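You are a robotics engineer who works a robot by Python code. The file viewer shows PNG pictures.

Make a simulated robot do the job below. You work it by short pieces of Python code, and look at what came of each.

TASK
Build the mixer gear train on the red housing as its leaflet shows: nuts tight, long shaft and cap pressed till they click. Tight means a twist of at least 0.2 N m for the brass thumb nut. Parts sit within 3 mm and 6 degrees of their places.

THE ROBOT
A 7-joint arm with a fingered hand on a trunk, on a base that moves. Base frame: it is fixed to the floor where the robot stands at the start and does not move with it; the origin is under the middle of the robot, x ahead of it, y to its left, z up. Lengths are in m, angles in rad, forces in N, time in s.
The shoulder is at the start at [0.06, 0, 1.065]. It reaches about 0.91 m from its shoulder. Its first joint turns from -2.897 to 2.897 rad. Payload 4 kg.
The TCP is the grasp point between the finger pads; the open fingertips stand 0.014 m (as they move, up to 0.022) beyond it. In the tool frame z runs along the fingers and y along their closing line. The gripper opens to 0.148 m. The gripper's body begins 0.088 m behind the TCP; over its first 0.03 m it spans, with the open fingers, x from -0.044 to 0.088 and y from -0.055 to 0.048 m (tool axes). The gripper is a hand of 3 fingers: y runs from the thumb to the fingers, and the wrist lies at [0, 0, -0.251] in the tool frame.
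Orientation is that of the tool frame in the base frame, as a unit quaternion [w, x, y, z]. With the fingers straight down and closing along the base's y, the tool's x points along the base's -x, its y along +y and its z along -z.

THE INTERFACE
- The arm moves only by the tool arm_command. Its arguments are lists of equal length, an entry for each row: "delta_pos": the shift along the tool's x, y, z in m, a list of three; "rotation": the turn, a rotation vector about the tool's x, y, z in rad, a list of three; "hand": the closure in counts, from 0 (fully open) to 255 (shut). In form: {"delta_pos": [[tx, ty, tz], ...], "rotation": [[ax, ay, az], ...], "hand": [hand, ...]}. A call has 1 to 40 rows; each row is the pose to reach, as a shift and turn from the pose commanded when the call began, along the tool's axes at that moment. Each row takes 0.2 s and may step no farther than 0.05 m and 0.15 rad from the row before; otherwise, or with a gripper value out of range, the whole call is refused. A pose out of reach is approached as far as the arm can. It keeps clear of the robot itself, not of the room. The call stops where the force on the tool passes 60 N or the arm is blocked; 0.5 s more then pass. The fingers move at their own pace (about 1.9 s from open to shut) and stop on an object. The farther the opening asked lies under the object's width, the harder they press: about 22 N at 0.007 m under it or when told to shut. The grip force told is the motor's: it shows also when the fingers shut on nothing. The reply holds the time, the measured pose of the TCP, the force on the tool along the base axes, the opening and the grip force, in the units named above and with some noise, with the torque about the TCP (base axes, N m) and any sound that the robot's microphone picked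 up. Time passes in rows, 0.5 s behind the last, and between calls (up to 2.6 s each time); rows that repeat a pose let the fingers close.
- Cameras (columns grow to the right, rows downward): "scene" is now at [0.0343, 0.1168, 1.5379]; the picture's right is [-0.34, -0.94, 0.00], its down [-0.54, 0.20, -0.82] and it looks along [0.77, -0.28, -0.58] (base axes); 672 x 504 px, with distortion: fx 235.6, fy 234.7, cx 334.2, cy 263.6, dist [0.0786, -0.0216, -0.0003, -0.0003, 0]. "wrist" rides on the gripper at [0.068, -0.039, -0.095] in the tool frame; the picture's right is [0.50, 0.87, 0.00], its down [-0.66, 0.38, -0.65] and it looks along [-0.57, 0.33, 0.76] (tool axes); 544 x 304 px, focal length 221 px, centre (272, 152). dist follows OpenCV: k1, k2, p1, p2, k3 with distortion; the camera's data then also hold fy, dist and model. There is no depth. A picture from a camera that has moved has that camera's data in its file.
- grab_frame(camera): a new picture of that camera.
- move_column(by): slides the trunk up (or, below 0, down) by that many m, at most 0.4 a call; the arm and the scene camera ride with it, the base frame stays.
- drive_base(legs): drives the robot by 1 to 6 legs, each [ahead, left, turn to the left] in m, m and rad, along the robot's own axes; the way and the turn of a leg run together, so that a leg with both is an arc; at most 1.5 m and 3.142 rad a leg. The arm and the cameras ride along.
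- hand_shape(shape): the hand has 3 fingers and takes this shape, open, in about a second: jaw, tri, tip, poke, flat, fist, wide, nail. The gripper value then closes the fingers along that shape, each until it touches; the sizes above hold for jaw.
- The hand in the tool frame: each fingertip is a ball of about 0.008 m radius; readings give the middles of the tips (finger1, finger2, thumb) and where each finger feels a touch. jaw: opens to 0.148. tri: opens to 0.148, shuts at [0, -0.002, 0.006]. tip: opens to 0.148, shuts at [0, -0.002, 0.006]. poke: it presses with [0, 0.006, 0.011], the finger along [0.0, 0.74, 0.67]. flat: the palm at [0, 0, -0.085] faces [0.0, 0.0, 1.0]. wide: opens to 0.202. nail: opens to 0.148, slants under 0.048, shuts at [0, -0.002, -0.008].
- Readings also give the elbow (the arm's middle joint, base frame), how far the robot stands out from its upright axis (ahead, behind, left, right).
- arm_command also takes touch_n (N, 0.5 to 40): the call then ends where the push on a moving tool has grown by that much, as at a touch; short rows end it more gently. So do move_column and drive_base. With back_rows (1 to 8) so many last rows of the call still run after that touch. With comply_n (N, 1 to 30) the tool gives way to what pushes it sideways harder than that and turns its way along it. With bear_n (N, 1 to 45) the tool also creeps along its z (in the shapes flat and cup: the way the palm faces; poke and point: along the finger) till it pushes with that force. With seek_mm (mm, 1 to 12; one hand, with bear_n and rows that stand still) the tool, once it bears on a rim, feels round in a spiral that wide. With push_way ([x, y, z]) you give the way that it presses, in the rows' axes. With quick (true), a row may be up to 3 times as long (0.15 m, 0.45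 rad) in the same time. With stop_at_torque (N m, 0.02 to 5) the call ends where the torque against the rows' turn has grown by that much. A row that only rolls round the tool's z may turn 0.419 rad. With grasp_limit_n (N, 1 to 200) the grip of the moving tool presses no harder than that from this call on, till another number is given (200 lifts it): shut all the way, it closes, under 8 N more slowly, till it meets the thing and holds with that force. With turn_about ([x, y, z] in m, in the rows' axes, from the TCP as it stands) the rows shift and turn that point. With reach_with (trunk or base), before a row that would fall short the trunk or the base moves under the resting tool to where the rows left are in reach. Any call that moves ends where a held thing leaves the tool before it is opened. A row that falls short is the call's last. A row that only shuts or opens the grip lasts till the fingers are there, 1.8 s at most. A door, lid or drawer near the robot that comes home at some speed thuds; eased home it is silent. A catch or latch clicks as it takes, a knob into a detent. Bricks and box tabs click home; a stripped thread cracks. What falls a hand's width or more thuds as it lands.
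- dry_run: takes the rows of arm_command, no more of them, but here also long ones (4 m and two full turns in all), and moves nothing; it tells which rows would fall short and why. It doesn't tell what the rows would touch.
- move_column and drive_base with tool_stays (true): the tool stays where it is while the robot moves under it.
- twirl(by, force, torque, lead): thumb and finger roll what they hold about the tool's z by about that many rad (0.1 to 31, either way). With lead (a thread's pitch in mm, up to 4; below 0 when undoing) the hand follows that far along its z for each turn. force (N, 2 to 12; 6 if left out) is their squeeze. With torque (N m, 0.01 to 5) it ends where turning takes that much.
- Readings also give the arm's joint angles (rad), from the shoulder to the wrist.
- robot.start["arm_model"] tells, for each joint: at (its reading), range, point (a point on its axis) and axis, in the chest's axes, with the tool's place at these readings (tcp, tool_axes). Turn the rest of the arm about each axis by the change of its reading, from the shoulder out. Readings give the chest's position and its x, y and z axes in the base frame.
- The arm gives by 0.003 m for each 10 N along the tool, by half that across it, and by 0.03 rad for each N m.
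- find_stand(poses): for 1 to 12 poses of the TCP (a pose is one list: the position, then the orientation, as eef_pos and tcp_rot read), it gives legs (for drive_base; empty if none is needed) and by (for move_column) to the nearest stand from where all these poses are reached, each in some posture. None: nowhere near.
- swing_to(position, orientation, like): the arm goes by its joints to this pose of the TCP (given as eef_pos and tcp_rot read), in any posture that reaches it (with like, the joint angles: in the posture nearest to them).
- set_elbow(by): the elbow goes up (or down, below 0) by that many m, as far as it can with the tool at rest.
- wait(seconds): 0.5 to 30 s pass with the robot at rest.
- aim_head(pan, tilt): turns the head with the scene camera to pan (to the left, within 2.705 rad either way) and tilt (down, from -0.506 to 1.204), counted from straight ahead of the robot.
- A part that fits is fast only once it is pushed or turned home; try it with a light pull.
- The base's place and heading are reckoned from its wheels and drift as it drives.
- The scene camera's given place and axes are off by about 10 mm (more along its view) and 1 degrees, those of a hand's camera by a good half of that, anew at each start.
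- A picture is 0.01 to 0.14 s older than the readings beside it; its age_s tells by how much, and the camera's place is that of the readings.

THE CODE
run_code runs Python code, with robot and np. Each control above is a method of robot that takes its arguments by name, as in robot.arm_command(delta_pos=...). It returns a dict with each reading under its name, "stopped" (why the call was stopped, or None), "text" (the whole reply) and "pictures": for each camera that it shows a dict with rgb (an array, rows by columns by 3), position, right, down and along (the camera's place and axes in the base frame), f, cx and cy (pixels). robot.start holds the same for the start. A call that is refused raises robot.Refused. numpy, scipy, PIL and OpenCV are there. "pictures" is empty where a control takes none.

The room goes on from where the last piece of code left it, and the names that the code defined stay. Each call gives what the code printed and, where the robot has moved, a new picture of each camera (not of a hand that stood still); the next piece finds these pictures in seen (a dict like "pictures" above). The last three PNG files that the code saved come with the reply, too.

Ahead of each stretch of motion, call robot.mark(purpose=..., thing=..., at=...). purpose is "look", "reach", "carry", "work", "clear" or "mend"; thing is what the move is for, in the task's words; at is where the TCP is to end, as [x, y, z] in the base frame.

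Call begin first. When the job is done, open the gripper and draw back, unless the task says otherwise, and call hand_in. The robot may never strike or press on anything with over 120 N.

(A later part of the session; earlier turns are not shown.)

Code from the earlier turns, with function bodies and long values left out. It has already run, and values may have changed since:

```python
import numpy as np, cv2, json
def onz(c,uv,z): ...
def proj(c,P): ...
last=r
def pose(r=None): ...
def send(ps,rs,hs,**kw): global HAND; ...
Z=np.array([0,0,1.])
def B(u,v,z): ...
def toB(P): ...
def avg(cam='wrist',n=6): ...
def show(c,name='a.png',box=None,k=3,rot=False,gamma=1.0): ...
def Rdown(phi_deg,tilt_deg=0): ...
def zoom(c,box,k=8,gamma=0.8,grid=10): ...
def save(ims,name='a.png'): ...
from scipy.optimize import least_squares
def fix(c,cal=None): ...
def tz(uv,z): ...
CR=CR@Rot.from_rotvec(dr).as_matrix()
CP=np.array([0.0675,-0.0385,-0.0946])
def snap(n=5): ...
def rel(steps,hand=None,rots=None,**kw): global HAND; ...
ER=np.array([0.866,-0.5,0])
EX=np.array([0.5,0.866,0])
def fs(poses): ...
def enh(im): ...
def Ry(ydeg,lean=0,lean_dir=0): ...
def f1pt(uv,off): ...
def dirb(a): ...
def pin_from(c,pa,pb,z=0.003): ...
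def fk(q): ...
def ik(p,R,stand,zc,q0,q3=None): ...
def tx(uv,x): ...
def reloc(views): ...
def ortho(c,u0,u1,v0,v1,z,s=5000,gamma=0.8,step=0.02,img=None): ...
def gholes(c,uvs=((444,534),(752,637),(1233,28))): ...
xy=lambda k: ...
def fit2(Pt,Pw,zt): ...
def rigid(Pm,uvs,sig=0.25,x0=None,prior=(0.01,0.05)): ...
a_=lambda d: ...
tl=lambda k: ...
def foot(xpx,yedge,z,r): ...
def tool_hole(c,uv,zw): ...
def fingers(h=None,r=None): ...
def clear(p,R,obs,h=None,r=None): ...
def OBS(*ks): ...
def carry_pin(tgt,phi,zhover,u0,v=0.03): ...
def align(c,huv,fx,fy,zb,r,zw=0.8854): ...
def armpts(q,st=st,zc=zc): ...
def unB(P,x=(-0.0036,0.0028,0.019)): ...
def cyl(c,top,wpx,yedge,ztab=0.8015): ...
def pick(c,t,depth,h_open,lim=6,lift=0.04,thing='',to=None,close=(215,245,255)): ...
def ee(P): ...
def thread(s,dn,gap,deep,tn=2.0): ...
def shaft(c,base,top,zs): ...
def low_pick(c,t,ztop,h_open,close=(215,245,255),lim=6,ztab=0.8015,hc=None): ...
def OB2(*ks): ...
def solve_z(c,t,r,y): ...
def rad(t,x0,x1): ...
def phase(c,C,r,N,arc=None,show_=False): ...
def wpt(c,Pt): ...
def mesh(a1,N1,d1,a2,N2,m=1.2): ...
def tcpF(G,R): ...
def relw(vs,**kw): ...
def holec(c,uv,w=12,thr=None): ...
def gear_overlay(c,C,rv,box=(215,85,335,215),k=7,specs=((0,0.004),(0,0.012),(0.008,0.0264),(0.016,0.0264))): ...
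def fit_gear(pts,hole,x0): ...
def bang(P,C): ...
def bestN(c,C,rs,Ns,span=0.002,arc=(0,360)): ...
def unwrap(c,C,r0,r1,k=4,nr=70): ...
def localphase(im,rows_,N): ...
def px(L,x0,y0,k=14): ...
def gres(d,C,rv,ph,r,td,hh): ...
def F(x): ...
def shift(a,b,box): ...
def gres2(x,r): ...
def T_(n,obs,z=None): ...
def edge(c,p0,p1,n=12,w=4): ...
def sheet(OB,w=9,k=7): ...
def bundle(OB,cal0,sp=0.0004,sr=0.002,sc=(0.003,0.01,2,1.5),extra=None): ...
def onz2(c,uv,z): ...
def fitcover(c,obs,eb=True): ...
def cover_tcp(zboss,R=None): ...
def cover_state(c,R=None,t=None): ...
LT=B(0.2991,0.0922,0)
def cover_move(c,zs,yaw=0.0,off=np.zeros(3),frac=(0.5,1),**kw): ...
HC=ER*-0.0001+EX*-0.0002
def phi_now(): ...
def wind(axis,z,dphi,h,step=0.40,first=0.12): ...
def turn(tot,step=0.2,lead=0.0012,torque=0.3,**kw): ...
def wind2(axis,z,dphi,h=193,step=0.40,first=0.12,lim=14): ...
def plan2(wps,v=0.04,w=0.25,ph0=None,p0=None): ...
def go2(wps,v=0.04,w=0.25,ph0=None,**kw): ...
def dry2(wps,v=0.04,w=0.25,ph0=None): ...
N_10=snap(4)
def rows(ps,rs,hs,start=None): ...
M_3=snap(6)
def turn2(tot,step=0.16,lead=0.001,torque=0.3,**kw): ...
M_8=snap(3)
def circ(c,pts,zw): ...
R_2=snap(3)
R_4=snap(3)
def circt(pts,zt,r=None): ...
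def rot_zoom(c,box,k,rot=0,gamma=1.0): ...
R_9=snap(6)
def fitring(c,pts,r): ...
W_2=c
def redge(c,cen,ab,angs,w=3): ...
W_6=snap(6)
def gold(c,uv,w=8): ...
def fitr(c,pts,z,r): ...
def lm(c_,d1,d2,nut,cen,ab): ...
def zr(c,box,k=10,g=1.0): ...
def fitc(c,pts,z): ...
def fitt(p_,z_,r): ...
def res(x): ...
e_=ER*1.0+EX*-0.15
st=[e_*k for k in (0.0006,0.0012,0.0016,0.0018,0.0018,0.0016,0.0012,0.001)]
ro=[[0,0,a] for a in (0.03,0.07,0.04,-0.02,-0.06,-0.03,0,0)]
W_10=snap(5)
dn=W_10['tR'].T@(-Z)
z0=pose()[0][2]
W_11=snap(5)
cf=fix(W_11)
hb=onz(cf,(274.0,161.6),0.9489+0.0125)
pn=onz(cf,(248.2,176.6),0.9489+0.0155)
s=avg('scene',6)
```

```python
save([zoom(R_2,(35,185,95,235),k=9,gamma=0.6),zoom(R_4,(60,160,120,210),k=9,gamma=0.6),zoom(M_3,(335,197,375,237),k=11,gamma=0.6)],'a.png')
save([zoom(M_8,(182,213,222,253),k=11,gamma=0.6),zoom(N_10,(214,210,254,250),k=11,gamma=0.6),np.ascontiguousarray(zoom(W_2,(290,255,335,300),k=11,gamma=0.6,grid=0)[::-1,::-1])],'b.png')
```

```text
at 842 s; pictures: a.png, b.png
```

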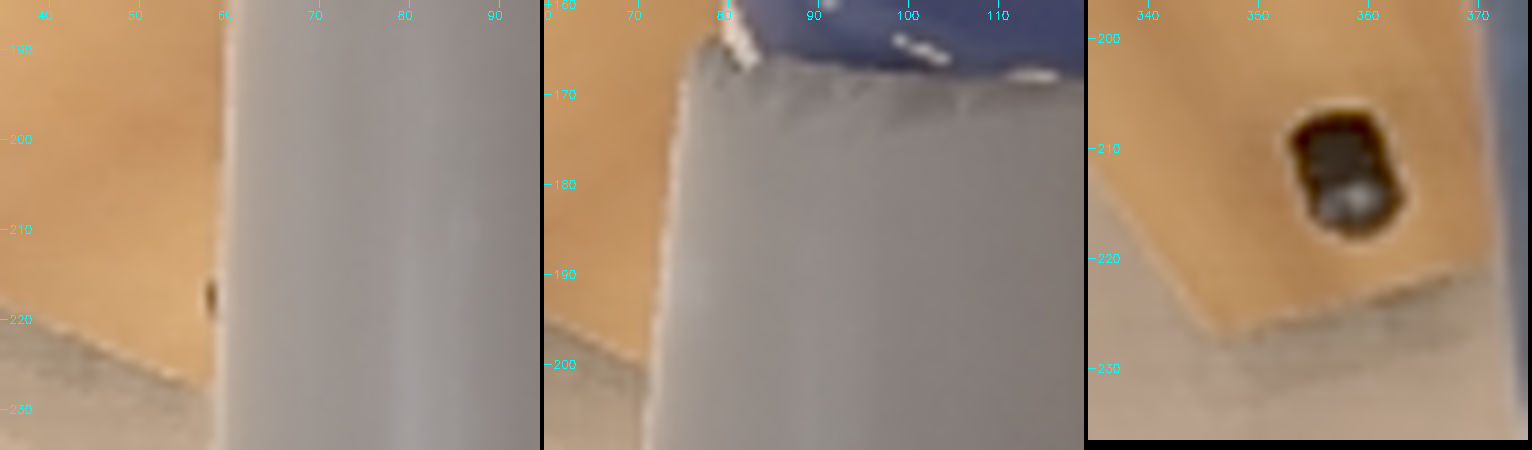

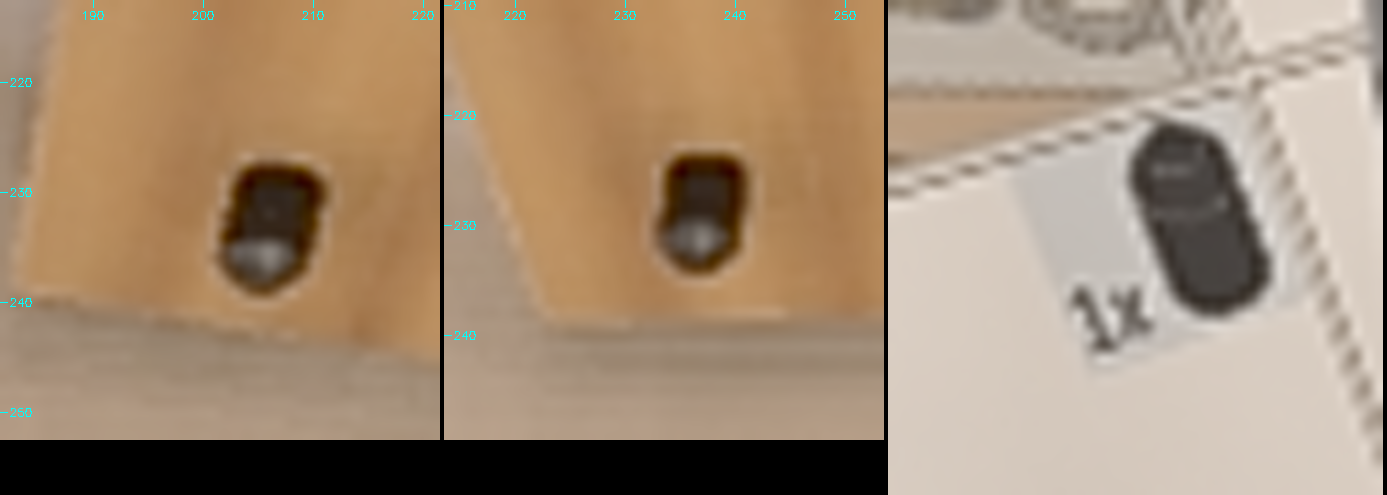

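```python
T_('capfoot',[(M_3,(356.9,208.6)),(M_8,(206.8,228.9)),(N_10,(237.2,225.0)),(W_6,(30.5,158.5)),(R_9,(28,172.3))],0.8005)
T_('capshoulder',[(M_3,(358.8,214.6)),(M_8,(205.5,235.7)),(N_10,(236.6,230.9)),(W_6,(22.7,164.7)),(R_9,(19.8,179.0))],0.817)
print(toB(onz(s,(523.5,426.5),0.805)))
for uv in [(345,226.7)]: print('corner',toB(onz(fix(M_3),uv,0.8005)))
print(toB(onz(fix(N_10),(223,239),0.8005)),toB(onz(fix(N_10),(253,238),0.8005)))
```

```text
capfoot [0.7732 0.054  0.803 ] [0.0024, 0.0011, 0.0016, 0.0006, 0.0015]
    [[0.7761, 0.056], [0.7778, 0.0531], [0.7748, 0.0526], [0.7784, 0.0538], [0.7811, 0.0547]]
capshoulder [0.7731 0.054  0.8183] [0.0023, 0.0005, 0.0022, 0.0014, 0.0022]
    [[0.7733, 0.056], [0.7751, 0.0537], [0.7712, 0.0536], [0.778, 0.0535], [0.7807, 0.0542]]
[0.7615 0.0616 0.805 ]
corner [0.8356 0.0116 0.8005]
[0.8393 0.0107 0.8005] [0.8344 0.0851 0.8005]
at 842 s; pictures: none, as the robot has not moved
```

```python
p0=toB(pose()[0])
robot.mark(purpose='clear',thing='red wheel',at=[float(x) for x in B(p0[0],p0[1],0.985)])
rel([[0,0,0]],hand=118)
print(last['fingertips'])
W_12=snap(5); print(shift(W_11,W_12,(235,100,310,185)))
wps=[(B(p0[0],p0[1],0.985),61,118),(B(p0[0]+0.03,p0[1],1.008),61,125),(B(0.45,0.08,1.003),60,160),(B(0.62,0.063,0.945),60,190),(B(0.745,0.055,0.885),60,198),(B(0.774,0.054,0.855),60,198)]
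dry2(wps,v=0.04,w=0.135)
show(W_12,'a.png',k=2)
```

```text
t 843.5 pos [0.6418, -0.3525, 0.9492] F [0.2, -0.3, 0.2] T [0.0, 0.0, -0.03] w 0.0783 gf 0.0 stop None
   | mean force: [-0.32, 0.38, 0.12]
   | joints allow a turn about the tool's z of: [1.047, -5.76]
[[0.042, 0.0241, 0.0059], [-0.0411, 0.0233, 0.006], [-0.0002, -0.0471, 0.0057]]
(array([ 1.17, -0.09], dtype=float32), 0.975)
15 rows
every row is in reach
fingertips at the last pose, as now bent (base frame): [[1.008, -0.571, 0.85], [1.091, -0.565, 0.85], [1.056, -0.638, 0.851]]
at 843 s; pictures: scene, wrist, a.png
```

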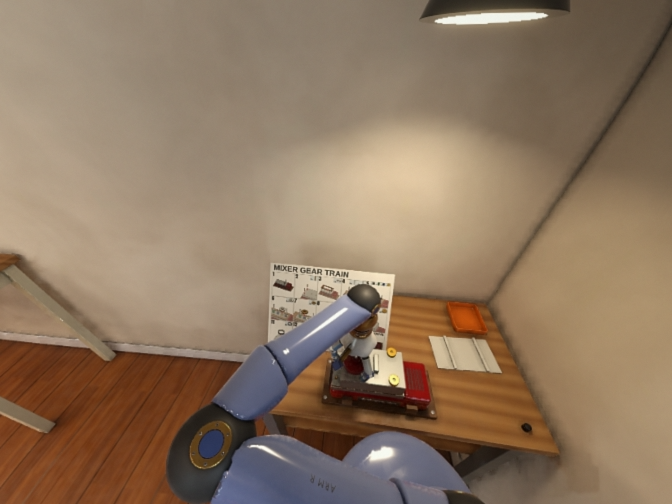

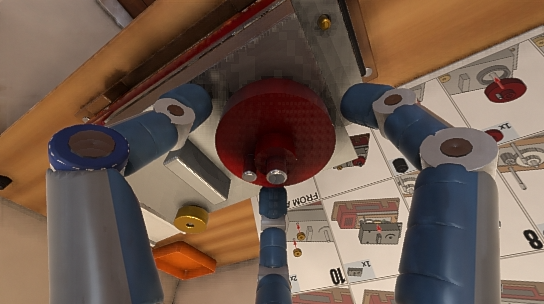

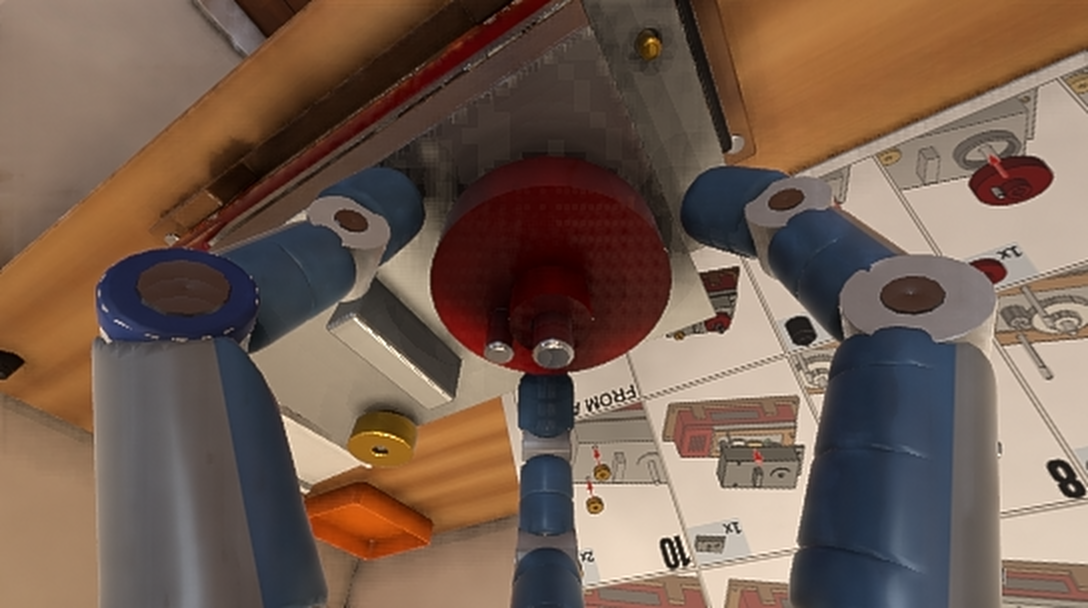

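```python
robot.mark(purpose='reach',thing='cap',at=[float(x) for x in B(0.774,0.054,0.82)])
go2(wps,v=0.038,w=0.135)
K_1=snap(6)
show(K_1,'a.png',k=2); save(zoom(K_1,(240,70,310,140),k=13,gamma=0.6),'b.png')
```

```text
t 847.1 pos [1.0509, -0.5914, 0.8572] F [-0.1, 0.4, 0.2] T [0.04, -0.01, 0.0] w 0.0331 gf 0.0 stop None
   | joints allow a turn about the tool's z of: [2.269, -4.363]
[0.772  0.0514 0.8572] 59.8 [-0.017, 1.164, -1.227, 1.986, -1.838, -1.114, 0.785]
at 847 s; pictures: scene, wrist, a.png, b.png
```

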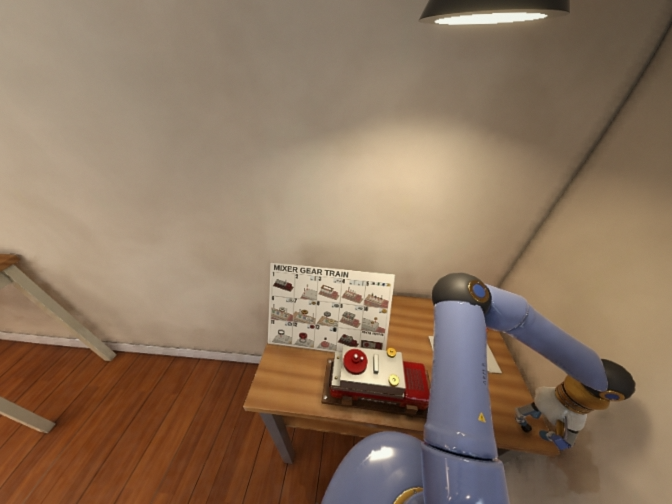

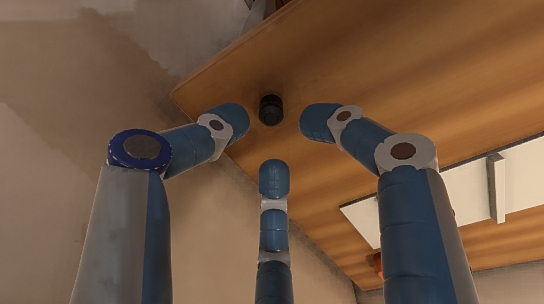

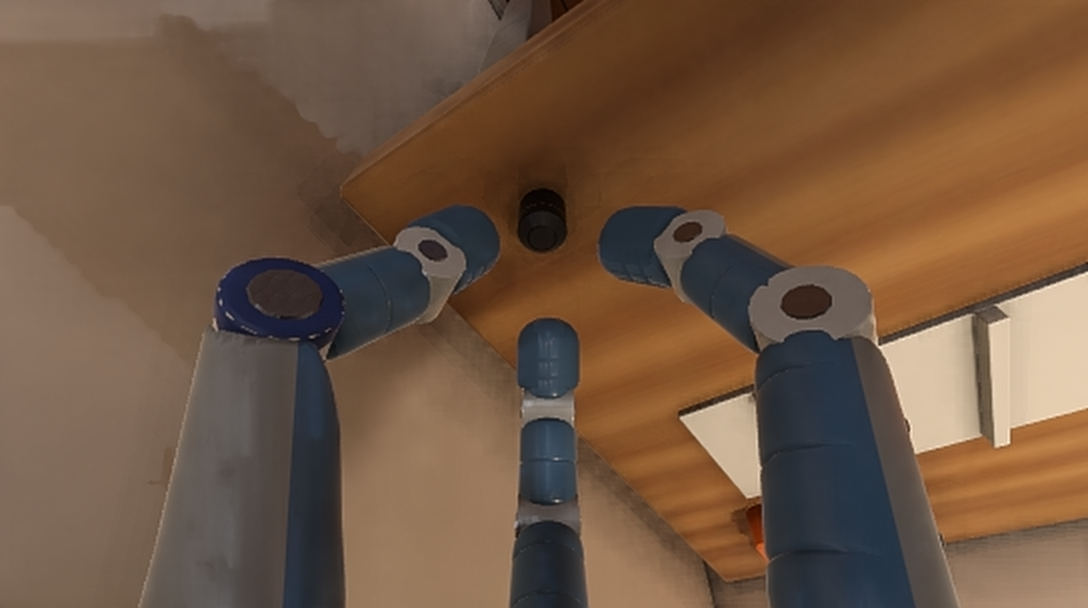

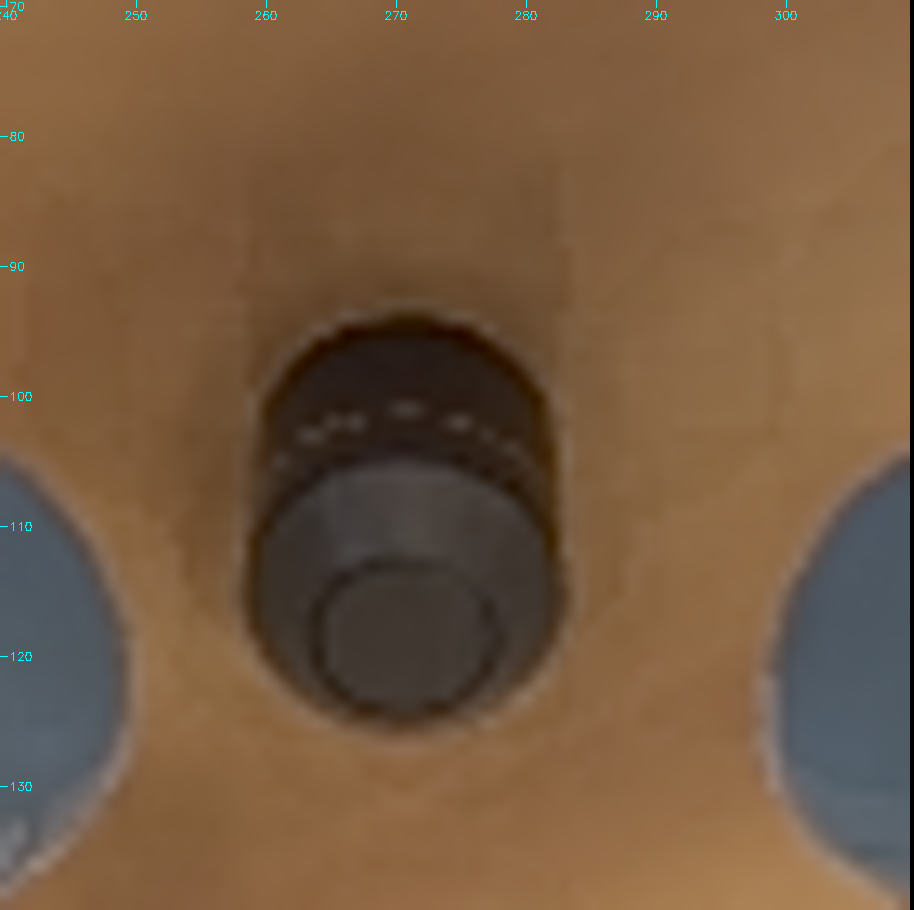

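```python
c=K_1;cf=fix(c)
bot=redge(c,(270.8,104),(11.4,10.3),range(205,340,12),2)
sh=np.vstack([redge(c,(270.7,115),(12.3,10.4),list(range(0,50,12))+list(range(132,181,12)),1.5),redge(c,(270.7,115),(12.3,10.3),range(240,305,12),1.5)])
tp_=np.array(px([(313,635),(403,560),(497,635),(403,718),(340,583),(468,583),(340,692),(468,692)],240,70,13))
def res(x):
    cu,cv,R,zs,zt,rt=x
    f=lambda pts,z,r:[np.linalg.norm(toB(onz(cf,p,z))[:2]-[cu,cv])-r for p in pts]
    return np.r_[f(bot,0.8005,R),f(sh,zs,R),f(tp_,zt,rt)]*1e3
so=least_squares(res,[.774,.054,.009,.817,.822,.005]);print(np.round(so.x,4),np.round(so.fun,1))
capx=so.x
for z in (0.810,0.811,0.812): print(z,np.linalg.norm(toB(onz(cf,(270.8,101),z))[:2]-capx[:2]))
print(last['fingertips'],K_1['tR'][:,2],toB(K_1['tp']))
```

```text
[0.7764 0.0527 0.0087 0.8174 0.821  0.0049] [ 0.1 -0.   0.  -0.  -0.1  0.   0.1 -0.1 -0.  -0.1  0.   0.1  0.3  0.1 -0.1 -0.1 -0.2 -0.1 -0.1  0.   0.1  0.2 -0.1  0.  -0.1 -0.1 -0.  -0.1 -0.
  0.   0.1  0.1 -0.  -0.  -0.1 -0.1]
0.81 0.007812290870070411
0.811 0.008348884818431527
0.812 0.008885478872182311
[[0.0207, 0.012, 0.0061], [-0.0217, 0.0118, 0.006], [-0.0003, -0.0252, 0.0063]] [ 0.0014  0.0019 -1.    ] [0.7729 0.0515 0.8561]
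at 847 s; pictures: none, as the robot has not moved
```

```python
pc,Rc,tp0,tR0=K_1['raw']; print('from cam',toB(pc-Rc@CR.T@CP),'reading',toB(tp0))
print('cap in tool',ee((B(capx[0],capx[1],0.8005)-K_1['tp'])@K_1['tR']))
```

```text
from cam [0.7738 0.0515 0.855 ] reading [0.772  0.0514 0.8572]
cap in tool ER -2.73 EX -2.48 z 55.62
at 847 s; pictures: none, as the robot has not moved
```

```python
c=dict(K_1); c['position']=pc; c['tp']=pc-K_1['tR']@CP; cf=fix(c)
so=least_squares(res,[.774,.054,.009,.817,.822,.005]);print(np.round(so.x,4)); capx=so.x
tgt=B(capx[0],capx[1],0.8170); d=(tgt-c['tp'])@c['tR']-HC; print(ee(d),toB(c['tp']))
lat=np.array([d[0],d[1],0]); dz=np.array([0,0,d[2]])
rel([lat*0.4+dz*0.18,lat*0.85+dz*0.48,lat+dz*0.76,lat+dz*0.94,lat+dz],hand=[200,203,206,208,208])
K_2=snap(5); print(toB(pose()[0]),last['fingertips'])
show(K_2,'a.png',k=2); save(zoom(K_2,(235,100,315,180),k=12,gamma=0.6),'b.png')
```

```text
[0.7772 0.0523 0.0086 0.8173 0.8209 0.0049]
ER -2.09 EX -2.27 z 38.08 [0.7739 0.0515 0.8551]
t 848.4 pos [1.0553, -0.5918, 0.8176] F [0.0, -0.1, -0.7] T [0.01, 0.0, -0.01] w 0.0264 gf 0.0 stop None
   | joints allow a turn about the tool's z of: [2.269, -4.363]
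[0.7761 0.053  0.8176] [[0.018, 0.011, 0.0059], [-0.0177, 0.0104, 0.0058], [0.0006, -0.0219, 0.0068]]
at 848 s; pictures: scene, wrist, a.png, b.png
```

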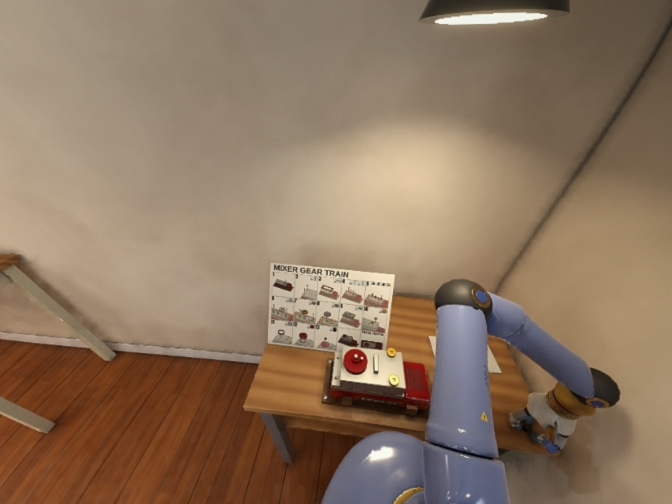

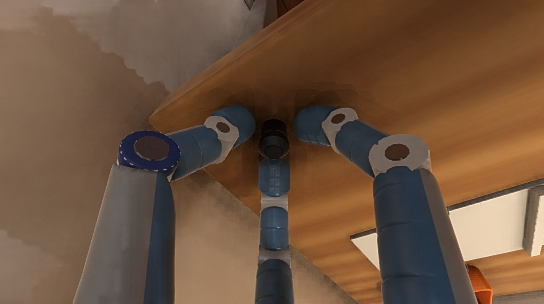

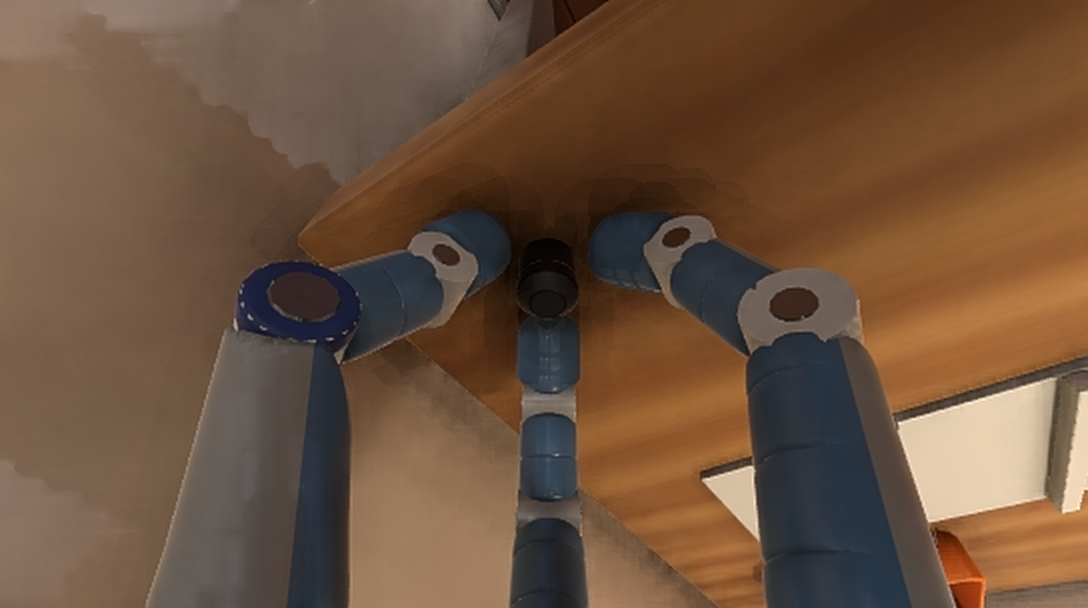

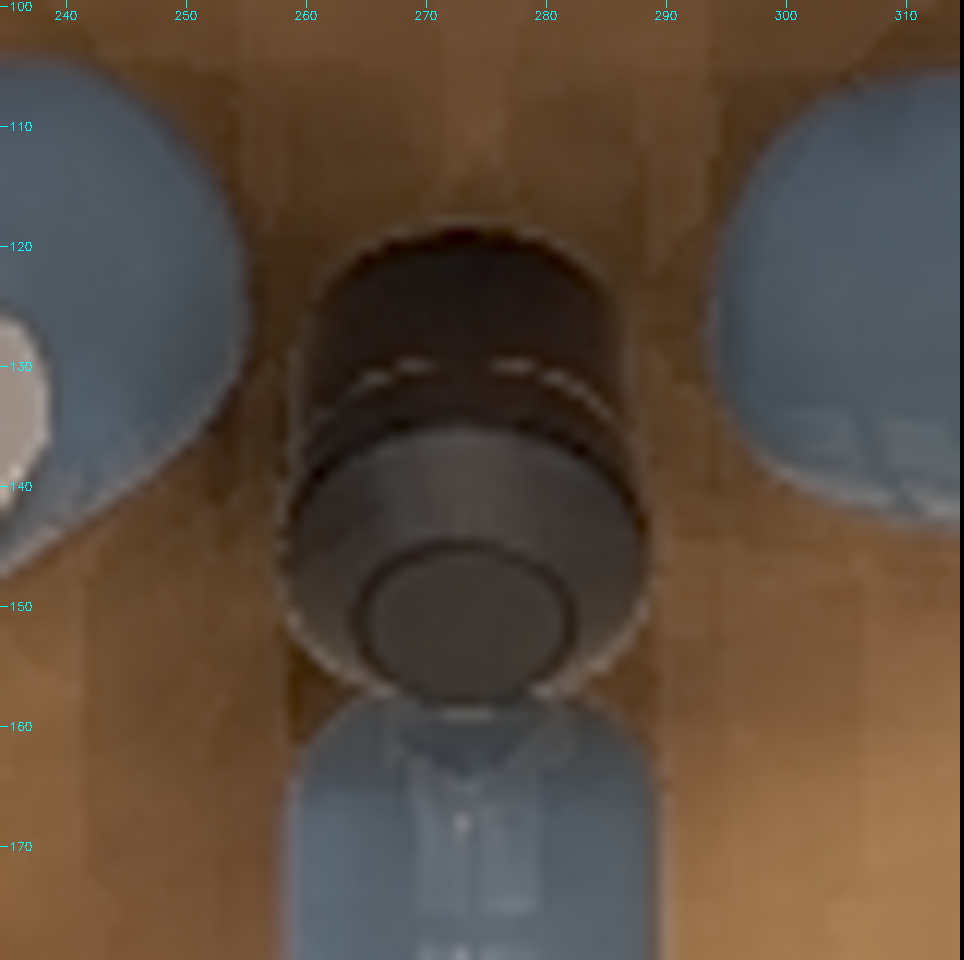

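```python
rel([[0,0,0]],hand=255,grasp_limit_n=7)
K_3=snap(5); print(last['fingertips'])
save([zoom(K_2,(245,105,305,175),k=11,gamma=0.6),zoom(K_3,(245,105,305,175),k=11,gamma=0.6)],'b.png')
```

```text
t 849.5 pos [1.0552, -0.5916, 0.8178] F [-0.3, 0.0, -0.9] T [-0.04, -0.02, -0.04] w 0.0134 gf 7.1 stop None
   | mean force: [-0.16, 0.01, 0.41]
   | touch: [[0.0077, 0.0049, 0.0054], [-0.0075, 0.0056, 0.006], [-0.0012, -0.0076, 0.0053]]
   | joints allow a turn about the tool's z of: [2.269, -4.363]
[[0.0125, 0.0065, 0.0048], [-0.0123, 0.007, 0.0057], [0.0003, -0.013, 0.0061]]
at 850 s; pictures: scene, wrist, b.png
```

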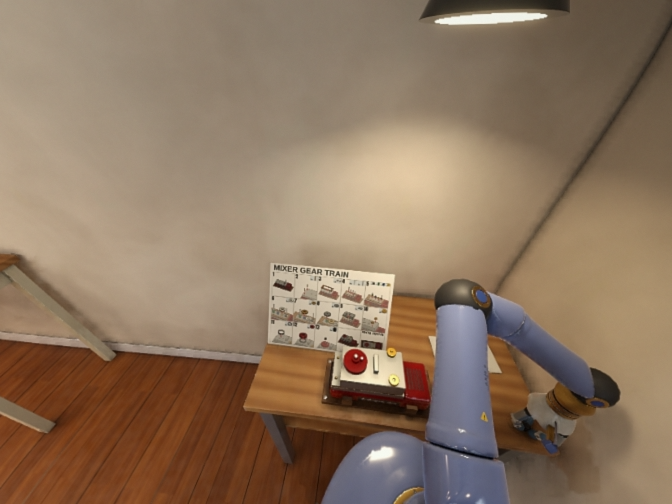

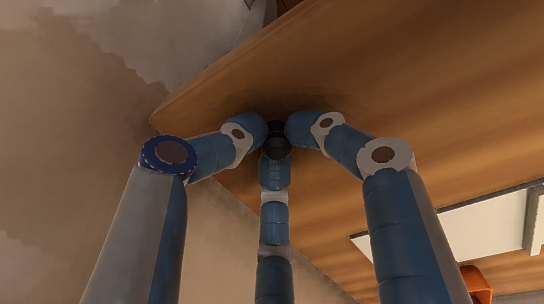

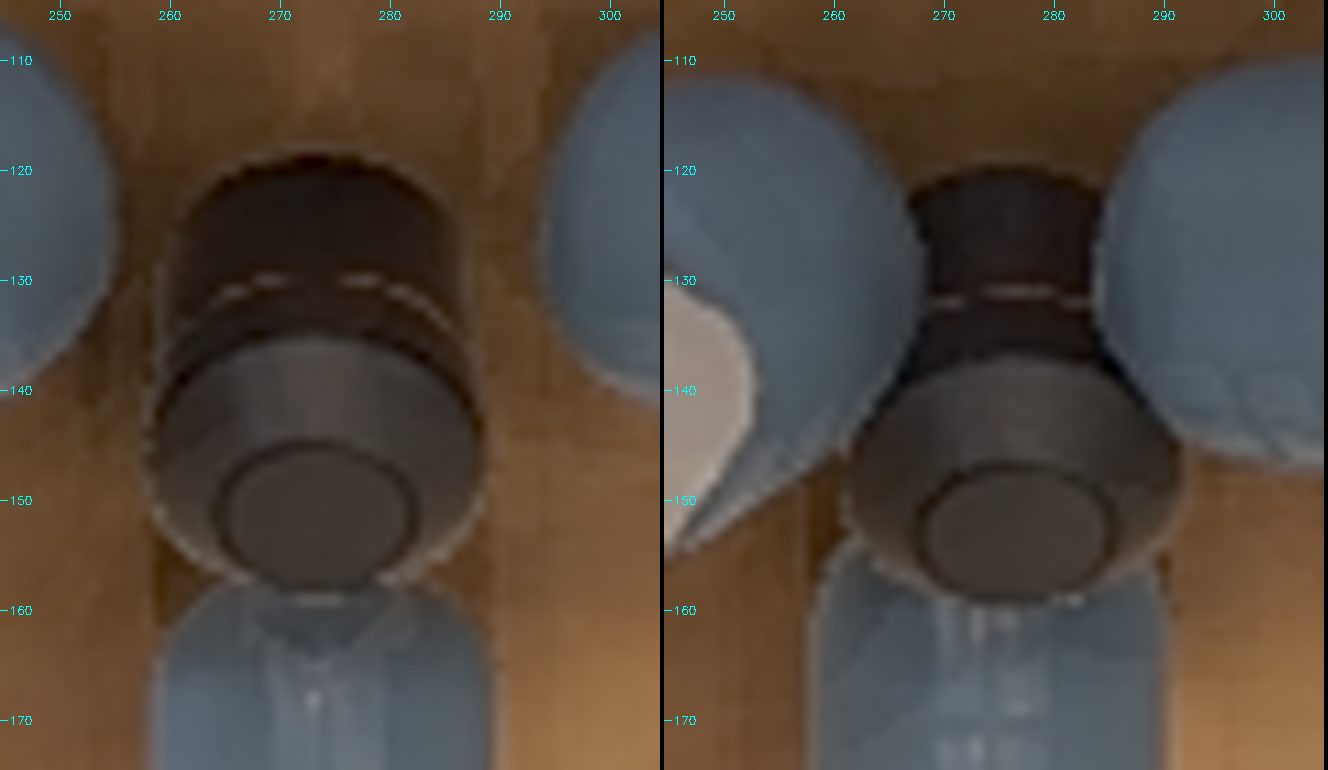

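```python
robot.mark(purpose='carry',thing='cap',at=[float(x) for x in LT+Z*0.98])
rel([[0,0,-0.003],[0,0,-0.011],[0,0,-0.022],[0,0,-0.030]])
K_4=snap(6); print(last['fingertips']); print(shift(K_3,K_4,(264,125,290,158)))
save([zoom(K_3,(245,105,305,175),k=11,gamma=0.6),zoom(K_4,(245,105,305,175),k=11,gamma=0.6)],'b.png')
```

```text
t 850.7 pos [1.0552, -0.5904, 0.8473] F [0.1, -0.5, -0.1] T [0.0, 0.01, 0.02] w 0.0133 gf 7.0 stop None
   | touch: [[0.0082, 0.0045, 0.0057], [-0.0081, 0.0045, 0.0059], [-0.001, -0.0086, 0.0053]]
   | joints allow a turn about the tool's z of: [2.269, -4.363]
[[0.0125, 0.0065, 0.0048], [-0.0123, 0.007, 0.0057], [0.0003, -0.013, 0.0061]]
(array([-0.04,  0.26], dtype=float32), 0.914)
at 851 s; pictures: scene, wrist, b.png
```

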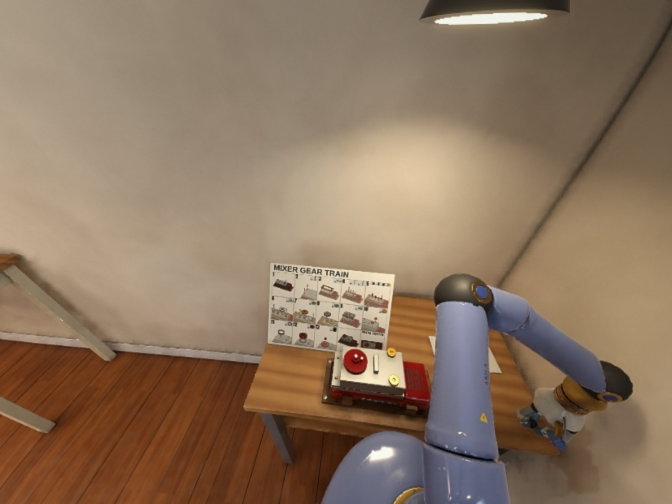

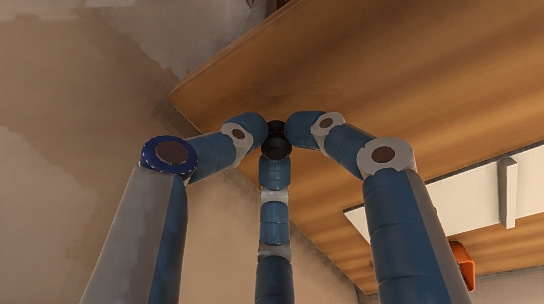

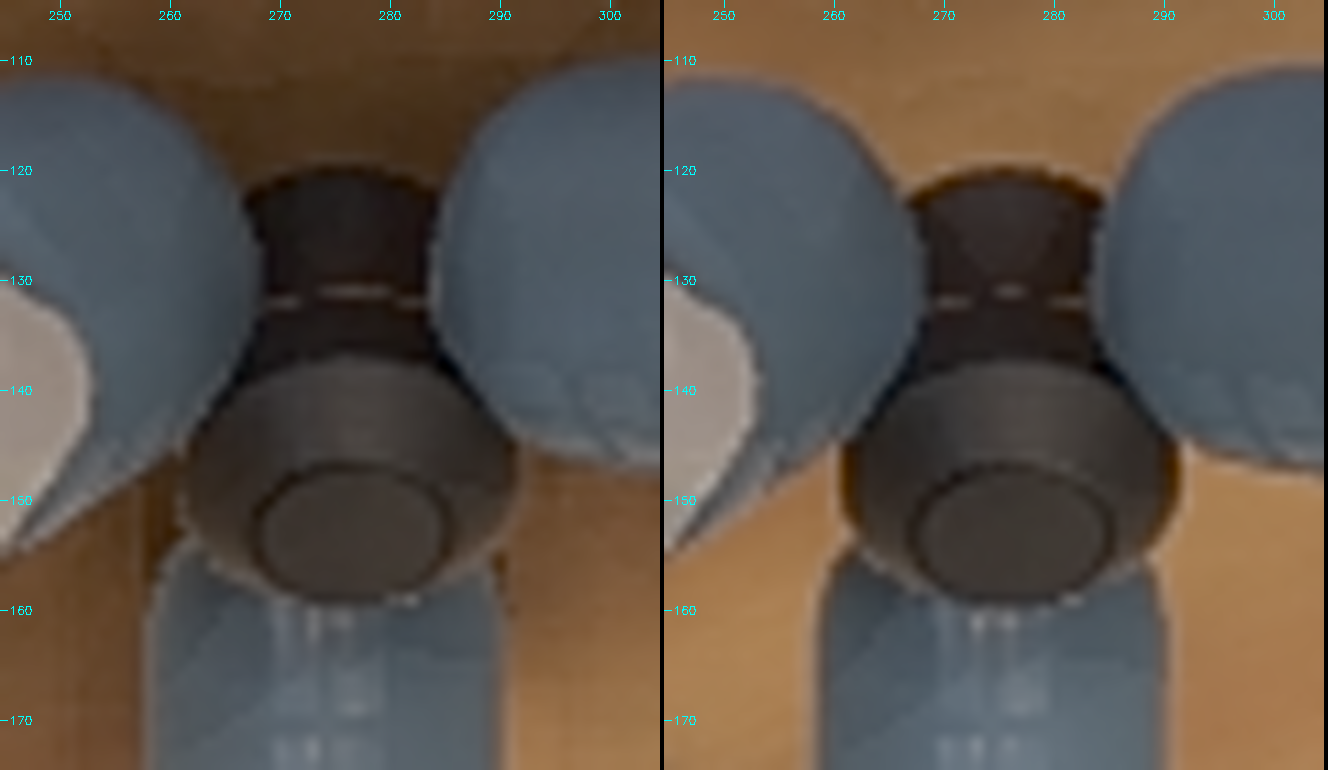

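```python
def cappose(c,dx=0,dy=0):
    eb=redge(c,(275.7+dx,130+dy),(13.7,10.3),range(238,306,8),2)
    es=redge(c,(276.3+dx,148.7+dy),(15.4,11.6),[-10,0,10,20,160,170,180,190,250,260,270,280,290],1.5)
    o=[]
    for p_,z_ in((eb,0.0170),(es,0.0002)):
        P=np.array([tz(uv,z_) for uv in p_]);so=least_squares(lambda x:np.linalg.norm(P[:,:2]-x,axis=1)-0.0086,[0,0]);o.append(np.r_[so.x,z_]);print(ee(o[-1]),np.round(so.fun*1e3,1))
    return o
cb,cs_=cappose(K_4)
end=B(0.2991,0.0920,1.0115)-Rdown(60)@np.r_[cb[:2],0]
wps=[(B(0.745,0.056,0.905),60,255),(B(0.61,0.068,0.975),60,255),(B(0.45,0.082,1.012),60,255),(end,60,255)]
ps,rs,hs=plan2(wps,0.034,0.135); print(robot.dry_run(**rows(ps,rs,hs))['text'])
# ease the last rows so that the reading is taken at rest
ps=ps[:-1]+[ps[-2]*0.25+ps[-1]*0.75,ps[-1]]; rs=rs+[rs[-1]]; hs=hs+[hs[-1]]
send(ps,rs,hs); print(toB(pose()[0]),phi_now())
K_5=snap(6); print(last['fingertips']); pc,Rc,tp0,tR0=K_5['raw']; print('from cam',toB(pc-Rc@CR.T@CP))
show(K_5,'a.png',k=2); save(zoom(K_5,(240,85,310,165),k=12,gamma=0.6),'b.png')
```

```text
ER -0.41 EX 0.72 z 17.00 [-0.  -0.  -0.   0.   0.   0.1 -0.1 -0.   0. ]
ER -1.04 EX 0.82 z 0.20 [ 0.4  0.3  0.2  0.   0.1  0.2  0.2  0.4 -0.1 -0.  -0.1  0.   0. ]
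every row is in reach
fingertips at the last pose, as now bent (base frame): [[0.626, -0.351, 1.007], [0.652, -0.348, 1.006], [0.641, -0.37, 1.006]]
t 854.8 pos [0.6397, -0.3574, 1.0127] F [0.8, -0.6, -0.3] T [0.0, -0.02, 0.01] w 0.0128 gf 7.1 stop None
   | touch: [[0.0074, 0.0046, 0.0054], [-0.0085, 0.0052, 0.0053], [0.0005, -0.0077, 0.0057]]
   | joints allow a turn about the tool's z of: [1.047, -5.76]
[0.3002 0.0873 1.0127] 60.1156042421247
[[0.0125, 0.0065, 0.0048], [-0.0124, 0.007, 0.0063], [0.0003, -0.013, 0.0061]]
from cam [0.3    0.0882 1.0125]
at 855 s; pictures: scene, wrist, a.png, b.png
```

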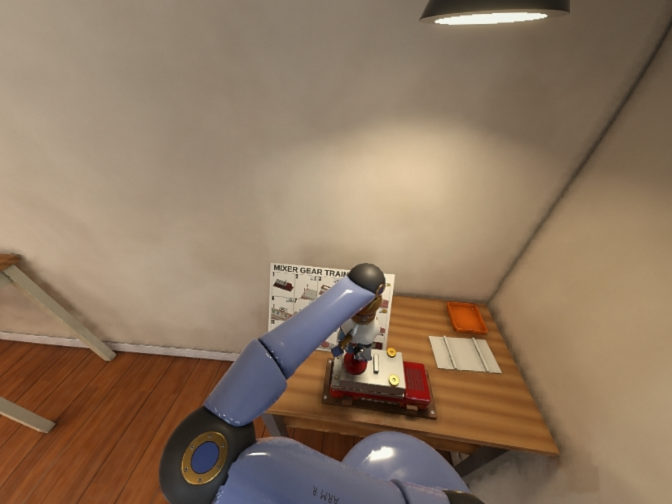

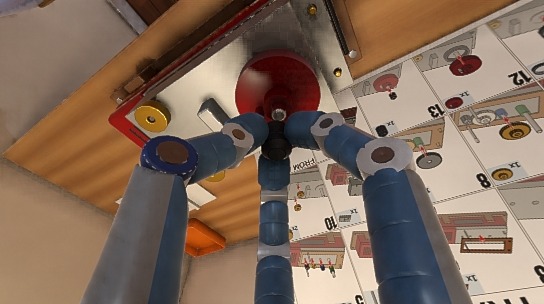

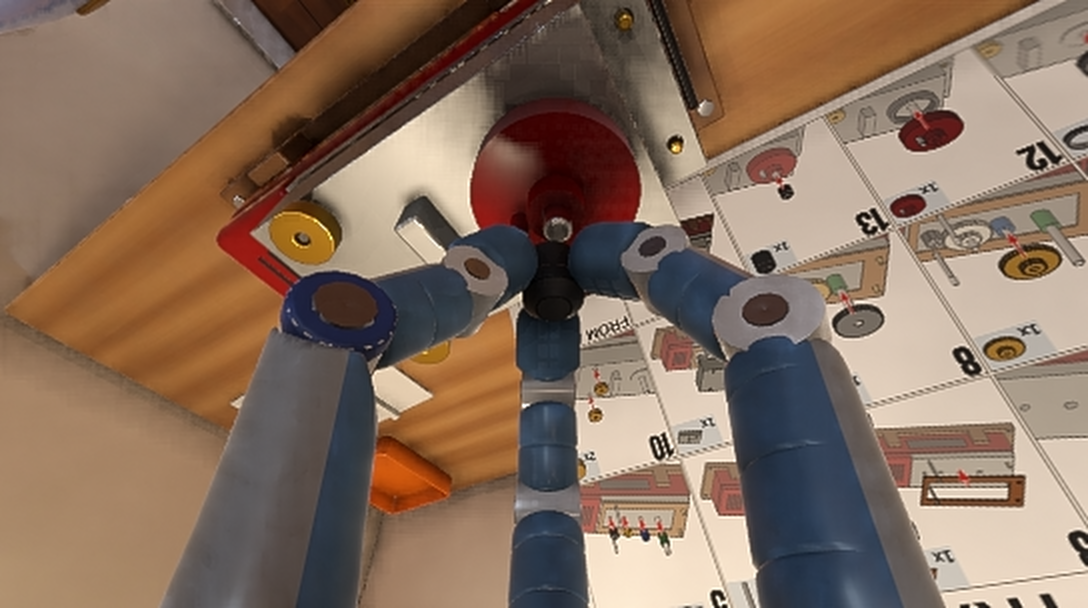

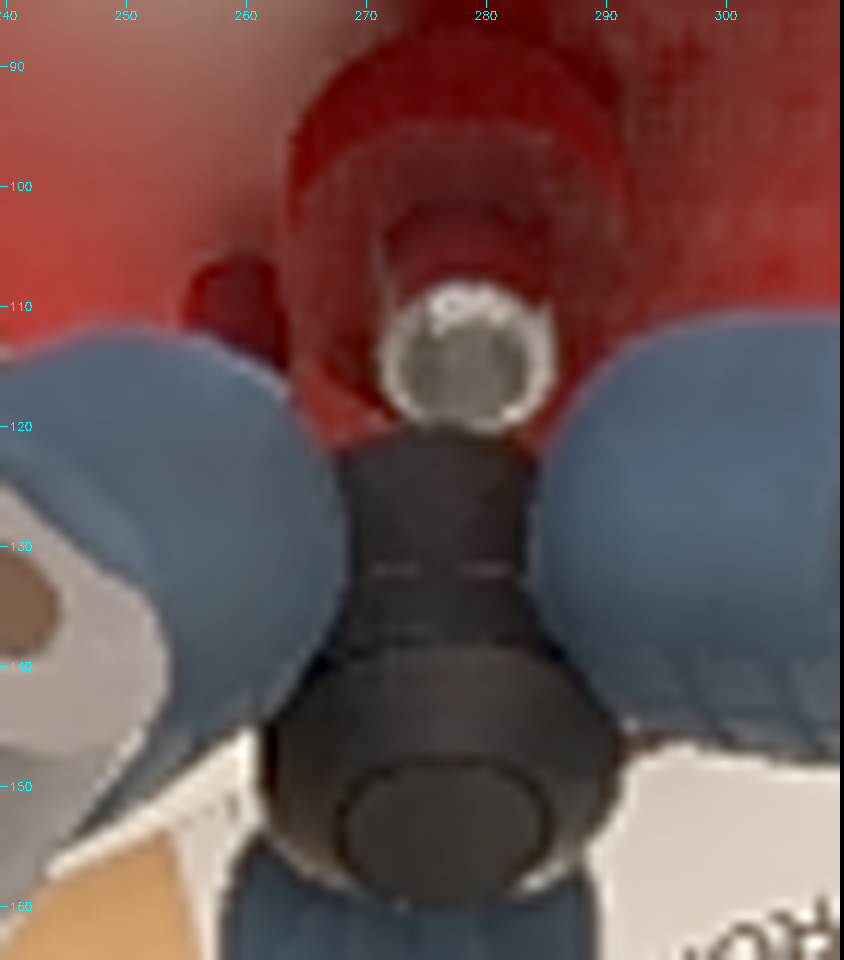

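```python
cb,cs_=cappose(K_5,0,0.6)
zt=K_5['tp'][2]-0.9712
S=tz((278.5,114.4),zt); print('shaft',ee(S),'dia',np.linalg.norm(tz((271.2,114.4),zt)-tz((285.8,114.4),zt)),toB(wpt(K_5,S)))
dn=K_5['tR'].T@(-Z); print(dn)
off=S-dn*(S[2]-cb[2])/dn[2]-cb; print(ee(off))
h=(zt-0.001-cb[2])-0.009
rel([off*0.5+dn*h*0.25,off*0.9+dn*h*0.65,off+dn*h*0.93,off+dn*h])
K_6=snap(6); pc,Rc,tp0,tR0=K_6['raw']; print('from cam',toB(pc-Rc@CR.T@CP),toB(tp0))
save(zoom(K_6,(240,85,310,165),k=12,gamma=0.6),'b.png')
```

```text
ER -0.27 EX 1.57 z 17.00 [ 0.3  0.1 -0.2  0.1 -0.1 -0.3 -0.6  0.4  0.4]
ER -1.60 EX 0.94 z 0.20 [ 0.6  0.2  0.1 -0.1  0.   0.2  0.3  0.5 -0.1 -0.1 -0.2 -0.   0.2]
shaft ER -3.03 EX 3.20 z 41.40 dia 0.01053489377909178 [0.2987 0.092  0.9712]
[-0.0013 -0.0015  1.    ]
ER -2.76 EX 1.68 z 0.00
t 856.0 pos [0.6419, -0.3536, 0.997] F [-0.1, 0.5, 0.2] T [0.01, 0.0, 0.0] w 0.0128 gf 6.8 stop None
   | touch: [[0.0088, 0.0051, 0.0058], [-0.0072, 0.0051, 0.0059], [-0.0001, -0.0079, 0.005]]
   | joints allow a turn about the tool's z of: [1.047, -5.76]
from cam [0.3009 0.092  0.9972] [0.3006 0.0916 0.997 ]
at 856 s; pictures: scene, wrist, b.png
```

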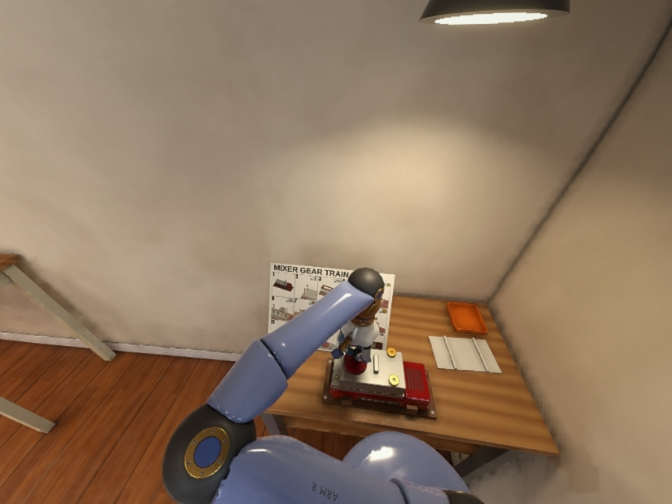

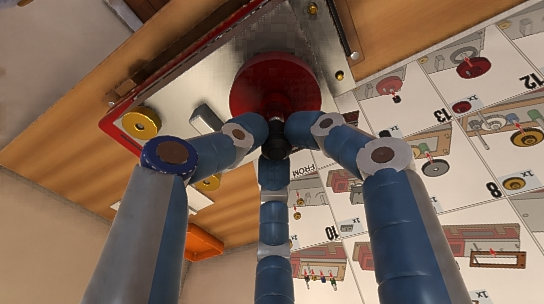

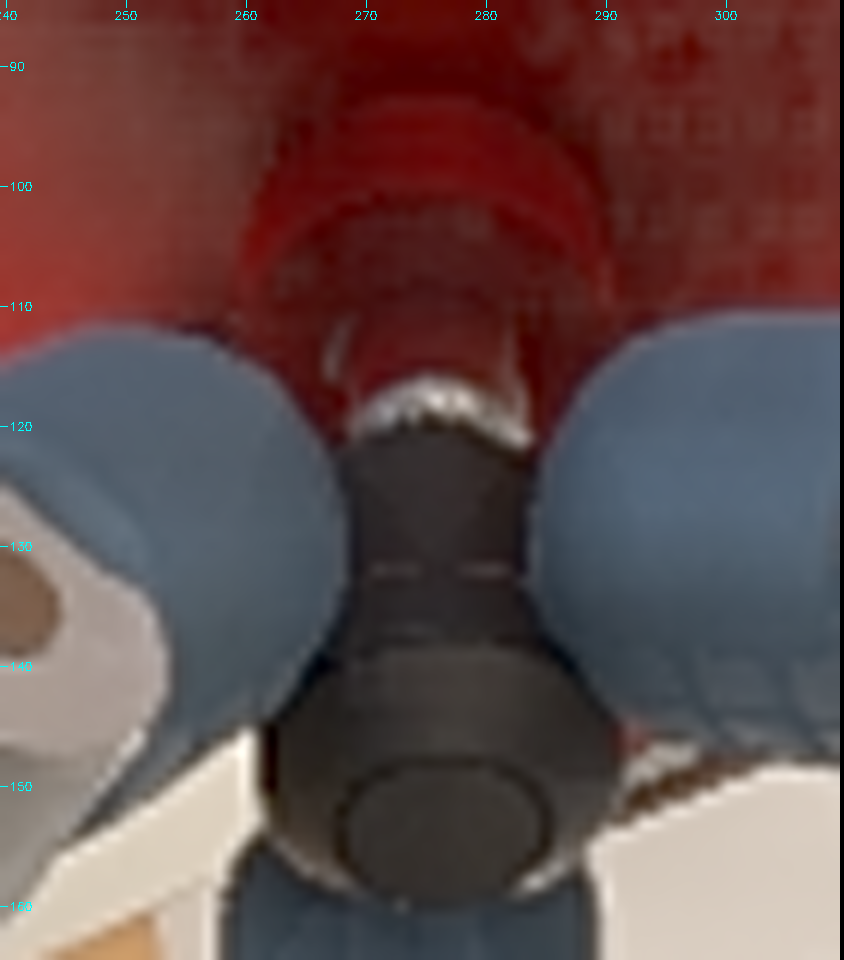

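```python
zt=K_6['tp'][2]-0.9712
e1=tz((275.9,115.7),zt); e2=tz((275.8,119.9),0.0170)
print('shaft',ee(e1-ER*0.0051),'cap',ee(e2-ER*0.0086))
eh=redge(K_6,(275.1,113.5),(15.7,13.6),range(215,330,10),2)
print('hub',fitt(eh,K_6['tp'][2]-0.9612,0.011))
# same measure in the picture before, where the whole shaft top was seen
zt5=K_5['tp'][2]-0.9712; print('K5 edge',ee(tz((278.5,107.9),zt5)-ER*0.0051),'K5 hub',fitt(redge(K_5,(278,107),(14.3,12.5),range(215,330,10),2),K_5['tp'][2]-0.9612,0.011))
print(K_6['tR'].T@(-Z))
```

```text
shaft ER 0.33 EX 0.93 z 25.92 cap ER -0.60 EX 0.70 z 17.00
hub ('ER -0.07 EX 0.85 z 35.92', array([ 0.1,  0.1,  0.1,  0.1,  0.1, -0. , -0. , -0.2, -0.3, -0.3, -0.4,  1.2]))
K5 edge ER -2.83 EX 3.03 z 41.40 K5 hub ('ER -3.34 EX 2.53 z 51.40', array([-0. , -0. , -0. ,  0. ,  0.1, -0.2, -0.1,  0.3,  0.3, -0.2, -0. , -0.1]))
[-0.0018 -0.0017  1.    ]
at 856 s; pictures: none, as the robot has not moved
```

```python
s_=ER*0.0006+EX*0.0002; dn=K_6['tR'].T@(-Z)
st=[s_*0.8+dn*0.003]+[s_+dn*d for d in (0.006,0.008,0.0095,0.011,0.013,0.015,0.017,0.019)]
z0=pose()[0][2]; rel(st,touch_n=3.0); print(z0-pose()[0][2],toB(pose()[0]),'cap bottom',pose()[0][2]-0.017)
K_7=snap(6)
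save([zoom(K_6,(245,95,305,170),k=11,gamma=0.6),zoom(K_7,(245,95,305,170),k=11,gamma=0.6)],'b.png')
```

```text
t 858.2 pos [0.6395, -0.3542, 0.9788] F [0.1, 1.3, 0.0] T [-0.01, -0.02, 0.02] w 0.0134 gf 6.8 stop None
   | touch: [[0.0095, 0.0051, 0.0056], [-0.0071, 0.0051, 0.0048], [0.0003, -0.0084, 0.0045]]
   | joints allow a turn about the tool's z of: [1.047, -5.76]
0.018199999999999994 [0.2987 0.0901 0.9788] cap bottom 0.9618
at 858 s; pictures: scene, wrist, b.png
```

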